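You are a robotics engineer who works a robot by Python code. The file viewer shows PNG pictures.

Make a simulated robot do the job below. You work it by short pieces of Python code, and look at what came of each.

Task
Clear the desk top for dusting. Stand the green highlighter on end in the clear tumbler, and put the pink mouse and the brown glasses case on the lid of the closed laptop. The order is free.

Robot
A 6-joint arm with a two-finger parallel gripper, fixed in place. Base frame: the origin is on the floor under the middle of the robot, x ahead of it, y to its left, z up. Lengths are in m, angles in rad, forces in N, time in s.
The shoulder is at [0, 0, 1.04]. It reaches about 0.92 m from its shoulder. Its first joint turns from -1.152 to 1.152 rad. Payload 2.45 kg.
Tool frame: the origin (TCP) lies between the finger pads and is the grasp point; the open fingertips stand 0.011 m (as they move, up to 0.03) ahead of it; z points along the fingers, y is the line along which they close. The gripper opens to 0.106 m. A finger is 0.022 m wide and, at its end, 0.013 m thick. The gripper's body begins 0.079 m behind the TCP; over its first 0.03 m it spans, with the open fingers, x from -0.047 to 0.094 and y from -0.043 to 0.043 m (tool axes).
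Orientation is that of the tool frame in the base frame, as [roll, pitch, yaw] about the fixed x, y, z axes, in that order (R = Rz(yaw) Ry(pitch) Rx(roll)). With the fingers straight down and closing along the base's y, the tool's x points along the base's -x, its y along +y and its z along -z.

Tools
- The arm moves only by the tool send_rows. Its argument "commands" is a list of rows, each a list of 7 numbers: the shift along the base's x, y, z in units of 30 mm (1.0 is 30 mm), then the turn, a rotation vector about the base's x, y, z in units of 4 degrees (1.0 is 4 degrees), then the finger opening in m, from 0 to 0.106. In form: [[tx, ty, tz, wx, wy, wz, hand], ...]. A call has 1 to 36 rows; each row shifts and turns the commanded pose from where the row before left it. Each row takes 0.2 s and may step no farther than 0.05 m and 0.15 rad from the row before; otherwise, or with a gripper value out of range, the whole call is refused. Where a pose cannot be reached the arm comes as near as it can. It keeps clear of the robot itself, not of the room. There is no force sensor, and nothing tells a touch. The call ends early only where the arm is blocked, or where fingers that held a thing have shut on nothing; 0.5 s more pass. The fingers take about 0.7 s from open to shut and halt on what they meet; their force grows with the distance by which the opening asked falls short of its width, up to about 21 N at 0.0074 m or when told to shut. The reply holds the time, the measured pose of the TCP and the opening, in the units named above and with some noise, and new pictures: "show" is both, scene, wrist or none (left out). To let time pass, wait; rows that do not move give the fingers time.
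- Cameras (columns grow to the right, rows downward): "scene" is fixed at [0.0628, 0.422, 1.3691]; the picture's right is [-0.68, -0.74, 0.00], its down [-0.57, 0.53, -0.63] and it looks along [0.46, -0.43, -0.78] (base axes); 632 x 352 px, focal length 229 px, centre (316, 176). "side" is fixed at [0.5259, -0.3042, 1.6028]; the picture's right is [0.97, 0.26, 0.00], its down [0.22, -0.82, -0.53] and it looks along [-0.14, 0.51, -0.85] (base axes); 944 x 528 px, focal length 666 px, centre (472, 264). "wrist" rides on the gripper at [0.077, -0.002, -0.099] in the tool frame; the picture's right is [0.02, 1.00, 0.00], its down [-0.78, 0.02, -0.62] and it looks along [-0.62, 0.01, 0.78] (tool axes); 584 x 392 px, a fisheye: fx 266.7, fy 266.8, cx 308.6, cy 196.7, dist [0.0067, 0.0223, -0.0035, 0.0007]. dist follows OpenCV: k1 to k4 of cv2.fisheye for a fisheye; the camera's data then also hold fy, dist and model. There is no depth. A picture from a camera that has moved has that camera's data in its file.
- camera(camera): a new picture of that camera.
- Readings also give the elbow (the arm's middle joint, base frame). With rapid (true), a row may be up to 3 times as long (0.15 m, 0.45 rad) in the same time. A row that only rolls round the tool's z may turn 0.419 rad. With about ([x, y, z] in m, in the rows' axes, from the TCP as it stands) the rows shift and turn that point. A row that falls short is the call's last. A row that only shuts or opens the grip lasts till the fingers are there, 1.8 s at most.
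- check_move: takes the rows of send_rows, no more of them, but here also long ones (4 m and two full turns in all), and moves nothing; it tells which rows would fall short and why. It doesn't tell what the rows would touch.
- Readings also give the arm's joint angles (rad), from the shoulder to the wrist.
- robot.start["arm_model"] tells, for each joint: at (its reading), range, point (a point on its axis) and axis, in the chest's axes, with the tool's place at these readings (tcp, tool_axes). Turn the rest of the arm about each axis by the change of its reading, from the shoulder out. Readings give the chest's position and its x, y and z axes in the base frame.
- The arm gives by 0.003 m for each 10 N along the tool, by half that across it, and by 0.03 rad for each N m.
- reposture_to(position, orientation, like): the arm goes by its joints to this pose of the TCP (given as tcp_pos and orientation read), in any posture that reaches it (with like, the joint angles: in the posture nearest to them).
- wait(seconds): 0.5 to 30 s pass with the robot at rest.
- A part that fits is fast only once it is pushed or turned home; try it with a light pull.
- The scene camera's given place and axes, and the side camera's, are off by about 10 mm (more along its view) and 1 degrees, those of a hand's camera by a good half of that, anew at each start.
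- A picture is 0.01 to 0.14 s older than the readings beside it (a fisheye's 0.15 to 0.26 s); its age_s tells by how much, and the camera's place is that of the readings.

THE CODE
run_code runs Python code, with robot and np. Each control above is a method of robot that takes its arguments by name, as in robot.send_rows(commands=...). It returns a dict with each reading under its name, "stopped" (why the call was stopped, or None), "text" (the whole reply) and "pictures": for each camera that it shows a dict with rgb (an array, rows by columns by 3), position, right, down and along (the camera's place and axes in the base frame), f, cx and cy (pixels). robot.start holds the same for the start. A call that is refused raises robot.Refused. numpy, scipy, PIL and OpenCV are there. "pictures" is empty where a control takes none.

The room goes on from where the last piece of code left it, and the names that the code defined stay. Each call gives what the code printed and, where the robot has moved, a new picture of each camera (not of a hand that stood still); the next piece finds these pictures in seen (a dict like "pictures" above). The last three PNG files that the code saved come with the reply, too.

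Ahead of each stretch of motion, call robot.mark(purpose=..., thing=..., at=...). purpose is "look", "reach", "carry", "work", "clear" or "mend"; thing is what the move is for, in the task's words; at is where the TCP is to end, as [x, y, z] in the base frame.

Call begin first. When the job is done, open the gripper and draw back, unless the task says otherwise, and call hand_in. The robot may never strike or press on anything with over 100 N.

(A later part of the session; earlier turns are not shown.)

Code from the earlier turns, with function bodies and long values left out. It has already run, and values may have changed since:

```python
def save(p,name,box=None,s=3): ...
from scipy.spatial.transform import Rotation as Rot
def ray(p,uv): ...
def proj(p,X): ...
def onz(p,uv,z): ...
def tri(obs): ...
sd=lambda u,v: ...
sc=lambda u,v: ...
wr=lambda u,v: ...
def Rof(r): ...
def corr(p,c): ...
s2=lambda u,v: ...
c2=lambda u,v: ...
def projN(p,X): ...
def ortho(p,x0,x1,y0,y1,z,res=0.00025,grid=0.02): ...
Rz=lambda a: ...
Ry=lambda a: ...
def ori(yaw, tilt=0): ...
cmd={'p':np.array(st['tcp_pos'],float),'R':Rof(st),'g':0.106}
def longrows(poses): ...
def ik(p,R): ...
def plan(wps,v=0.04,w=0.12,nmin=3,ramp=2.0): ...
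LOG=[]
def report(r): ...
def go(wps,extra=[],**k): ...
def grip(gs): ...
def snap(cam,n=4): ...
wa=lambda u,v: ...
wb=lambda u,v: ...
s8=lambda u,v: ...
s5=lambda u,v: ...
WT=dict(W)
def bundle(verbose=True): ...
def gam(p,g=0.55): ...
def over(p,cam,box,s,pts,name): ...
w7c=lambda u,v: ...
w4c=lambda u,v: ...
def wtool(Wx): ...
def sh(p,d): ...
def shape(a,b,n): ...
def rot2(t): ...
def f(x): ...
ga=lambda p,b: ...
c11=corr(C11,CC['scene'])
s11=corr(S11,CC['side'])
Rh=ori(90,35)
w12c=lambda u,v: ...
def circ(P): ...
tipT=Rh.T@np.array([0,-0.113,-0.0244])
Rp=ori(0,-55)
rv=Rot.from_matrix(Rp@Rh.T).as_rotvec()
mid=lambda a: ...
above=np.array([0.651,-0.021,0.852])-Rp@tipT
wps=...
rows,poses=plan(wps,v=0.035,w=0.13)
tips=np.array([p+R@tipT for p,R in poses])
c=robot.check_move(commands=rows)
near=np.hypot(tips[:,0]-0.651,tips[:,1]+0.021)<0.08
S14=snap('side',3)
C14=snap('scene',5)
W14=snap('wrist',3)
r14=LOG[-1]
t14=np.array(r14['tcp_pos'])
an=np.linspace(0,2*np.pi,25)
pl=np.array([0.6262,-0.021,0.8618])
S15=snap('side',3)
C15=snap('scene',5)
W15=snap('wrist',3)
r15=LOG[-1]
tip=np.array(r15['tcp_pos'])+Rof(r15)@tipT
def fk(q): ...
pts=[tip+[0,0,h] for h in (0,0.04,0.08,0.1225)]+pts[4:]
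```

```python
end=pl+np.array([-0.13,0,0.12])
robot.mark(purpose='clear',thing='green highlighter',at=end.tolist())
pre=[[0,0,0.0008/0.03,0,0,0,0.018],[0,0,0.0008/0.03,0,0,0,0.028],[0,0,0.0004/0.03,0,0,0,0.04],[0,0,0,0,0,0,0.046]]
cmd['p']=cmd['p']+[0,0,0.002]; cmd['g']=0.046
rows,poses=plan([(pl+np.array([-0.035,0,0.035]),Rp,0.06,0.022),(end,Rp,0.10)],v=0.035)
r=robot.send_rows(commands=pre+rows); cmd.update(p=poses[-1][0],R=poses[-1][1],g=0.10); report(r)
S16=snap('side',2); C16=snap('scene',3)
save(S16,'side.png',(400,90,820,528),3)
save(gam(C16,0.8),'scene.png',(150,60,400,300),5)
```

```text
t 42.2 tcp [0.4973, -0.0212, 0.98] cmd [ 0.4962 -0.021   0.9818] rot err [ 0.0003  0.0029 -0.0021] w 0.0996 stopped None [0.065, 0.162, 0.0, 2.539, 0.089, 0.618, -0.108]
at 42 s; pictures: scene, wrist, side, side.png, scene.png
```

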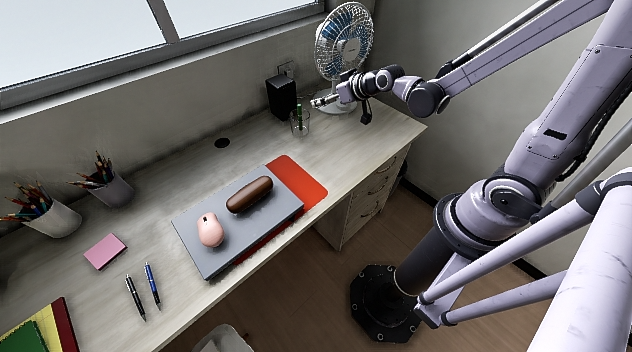

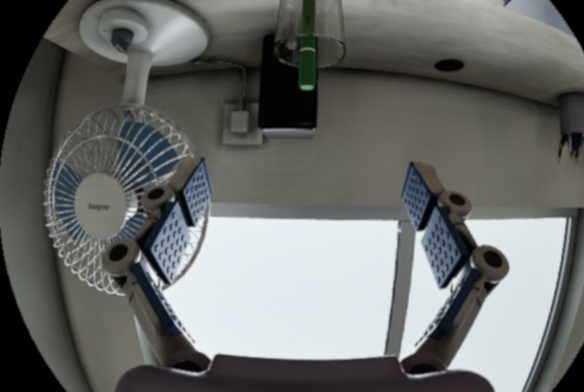

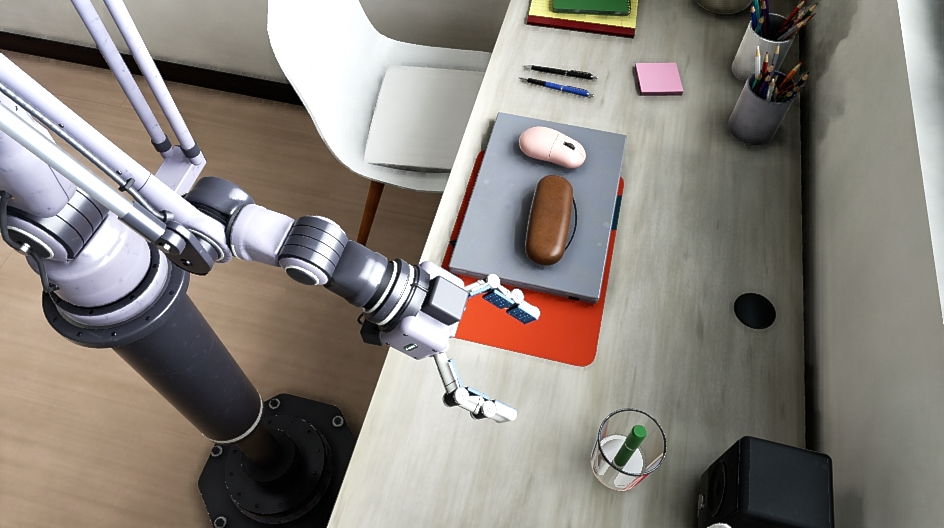

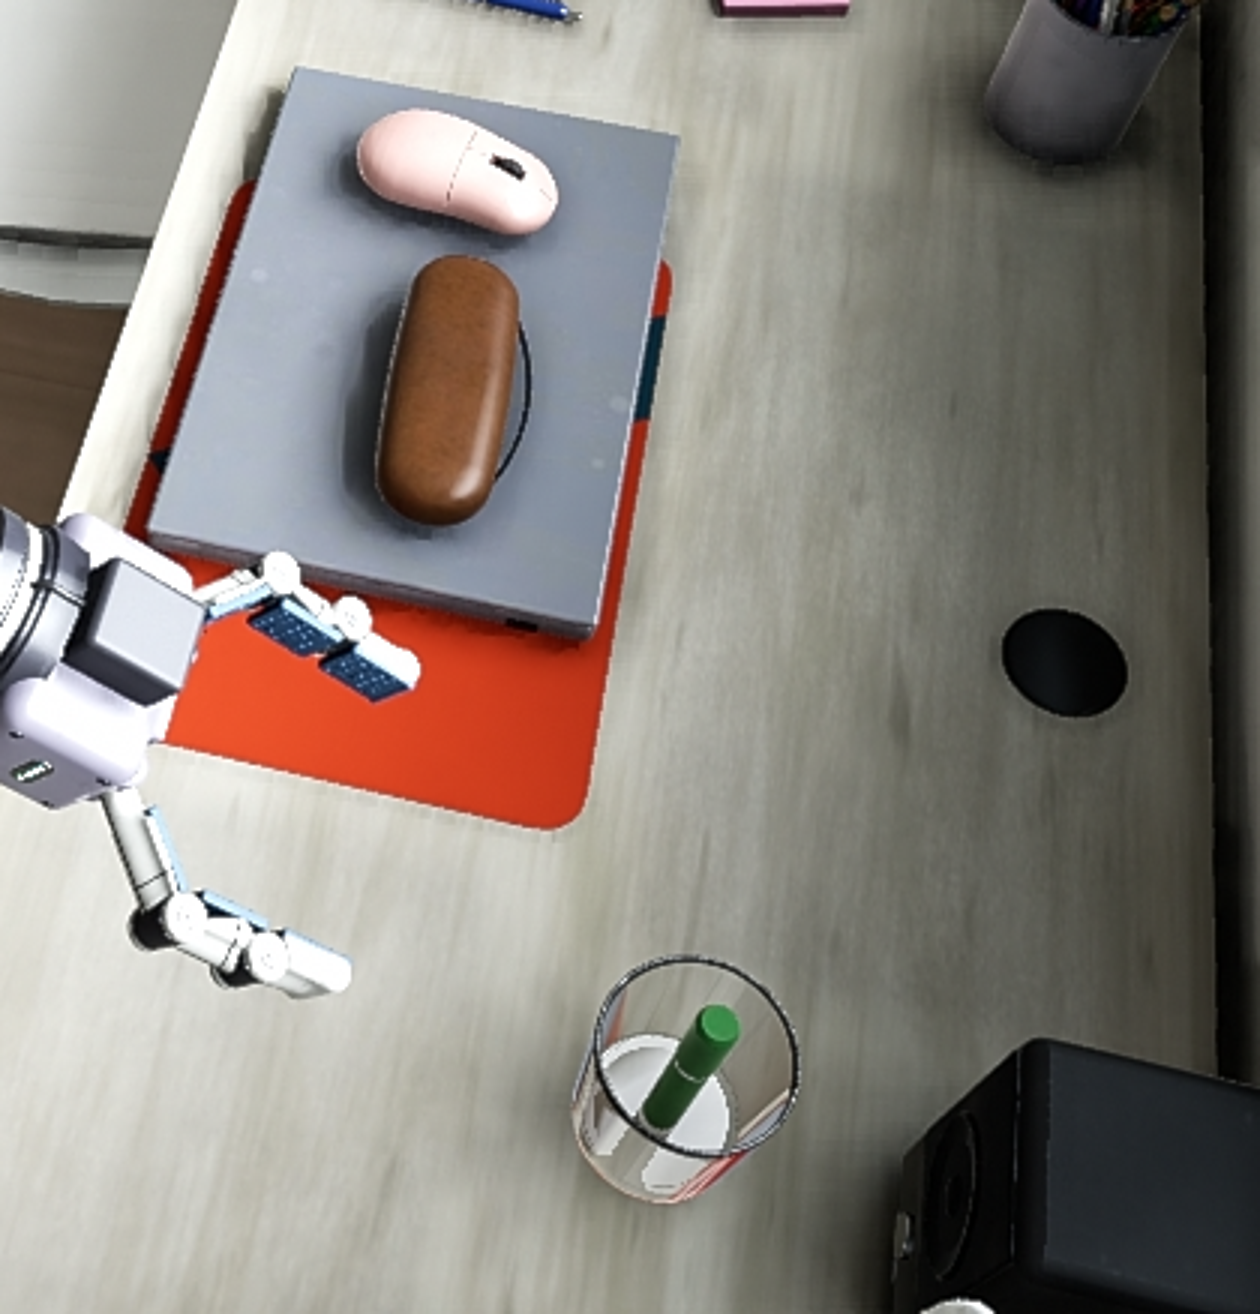

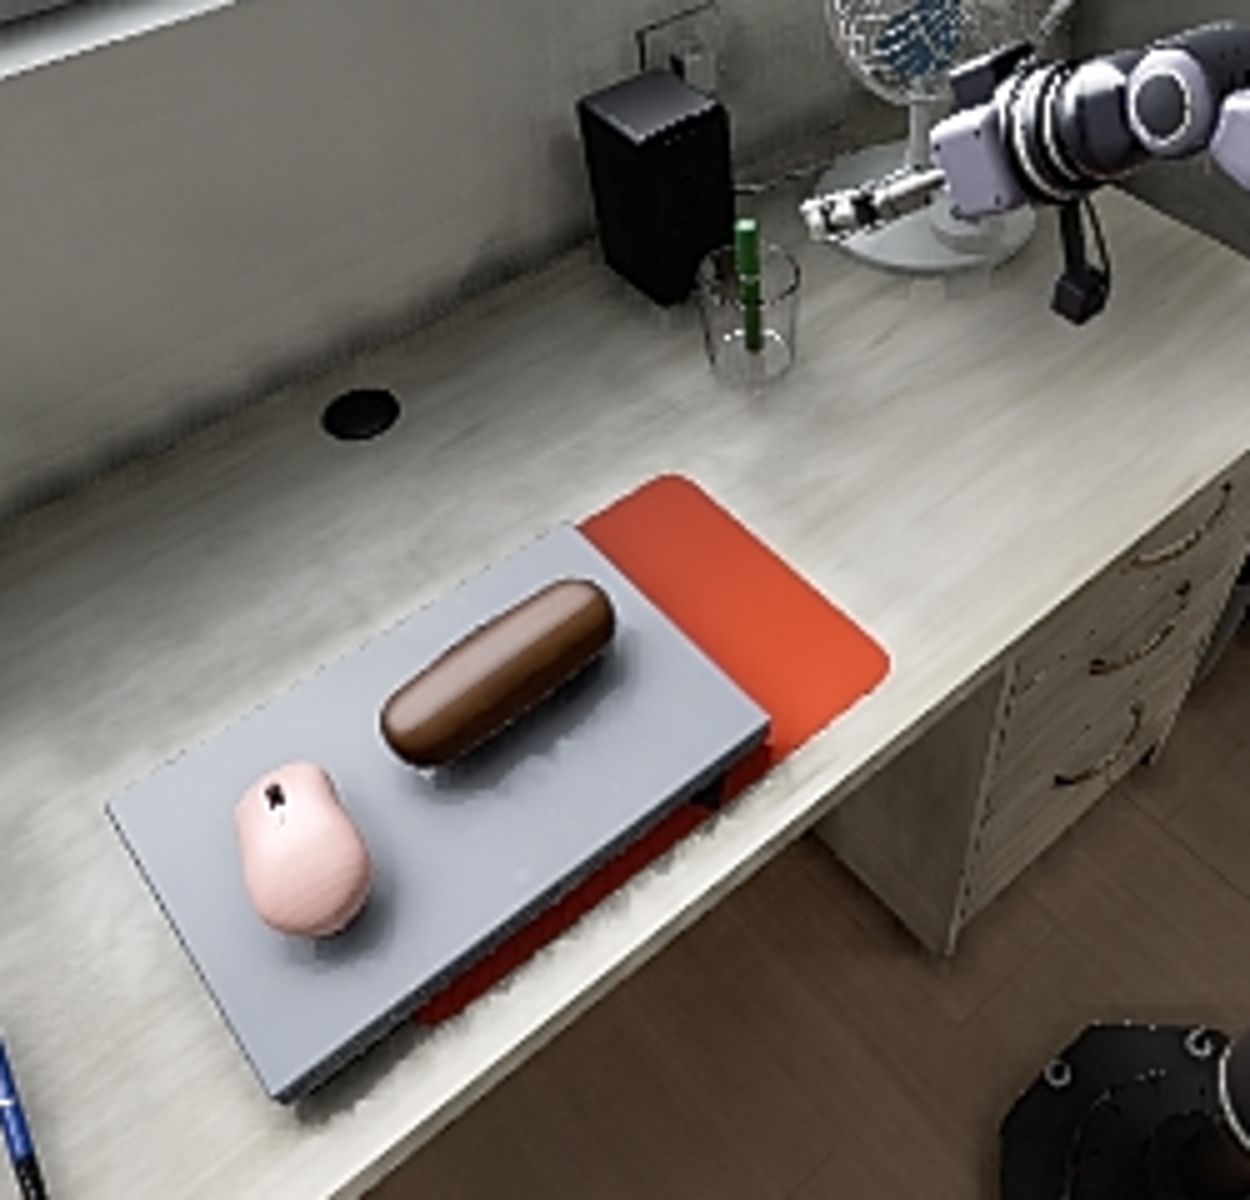

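Request:
hand_in()

```text
Handed in.
```

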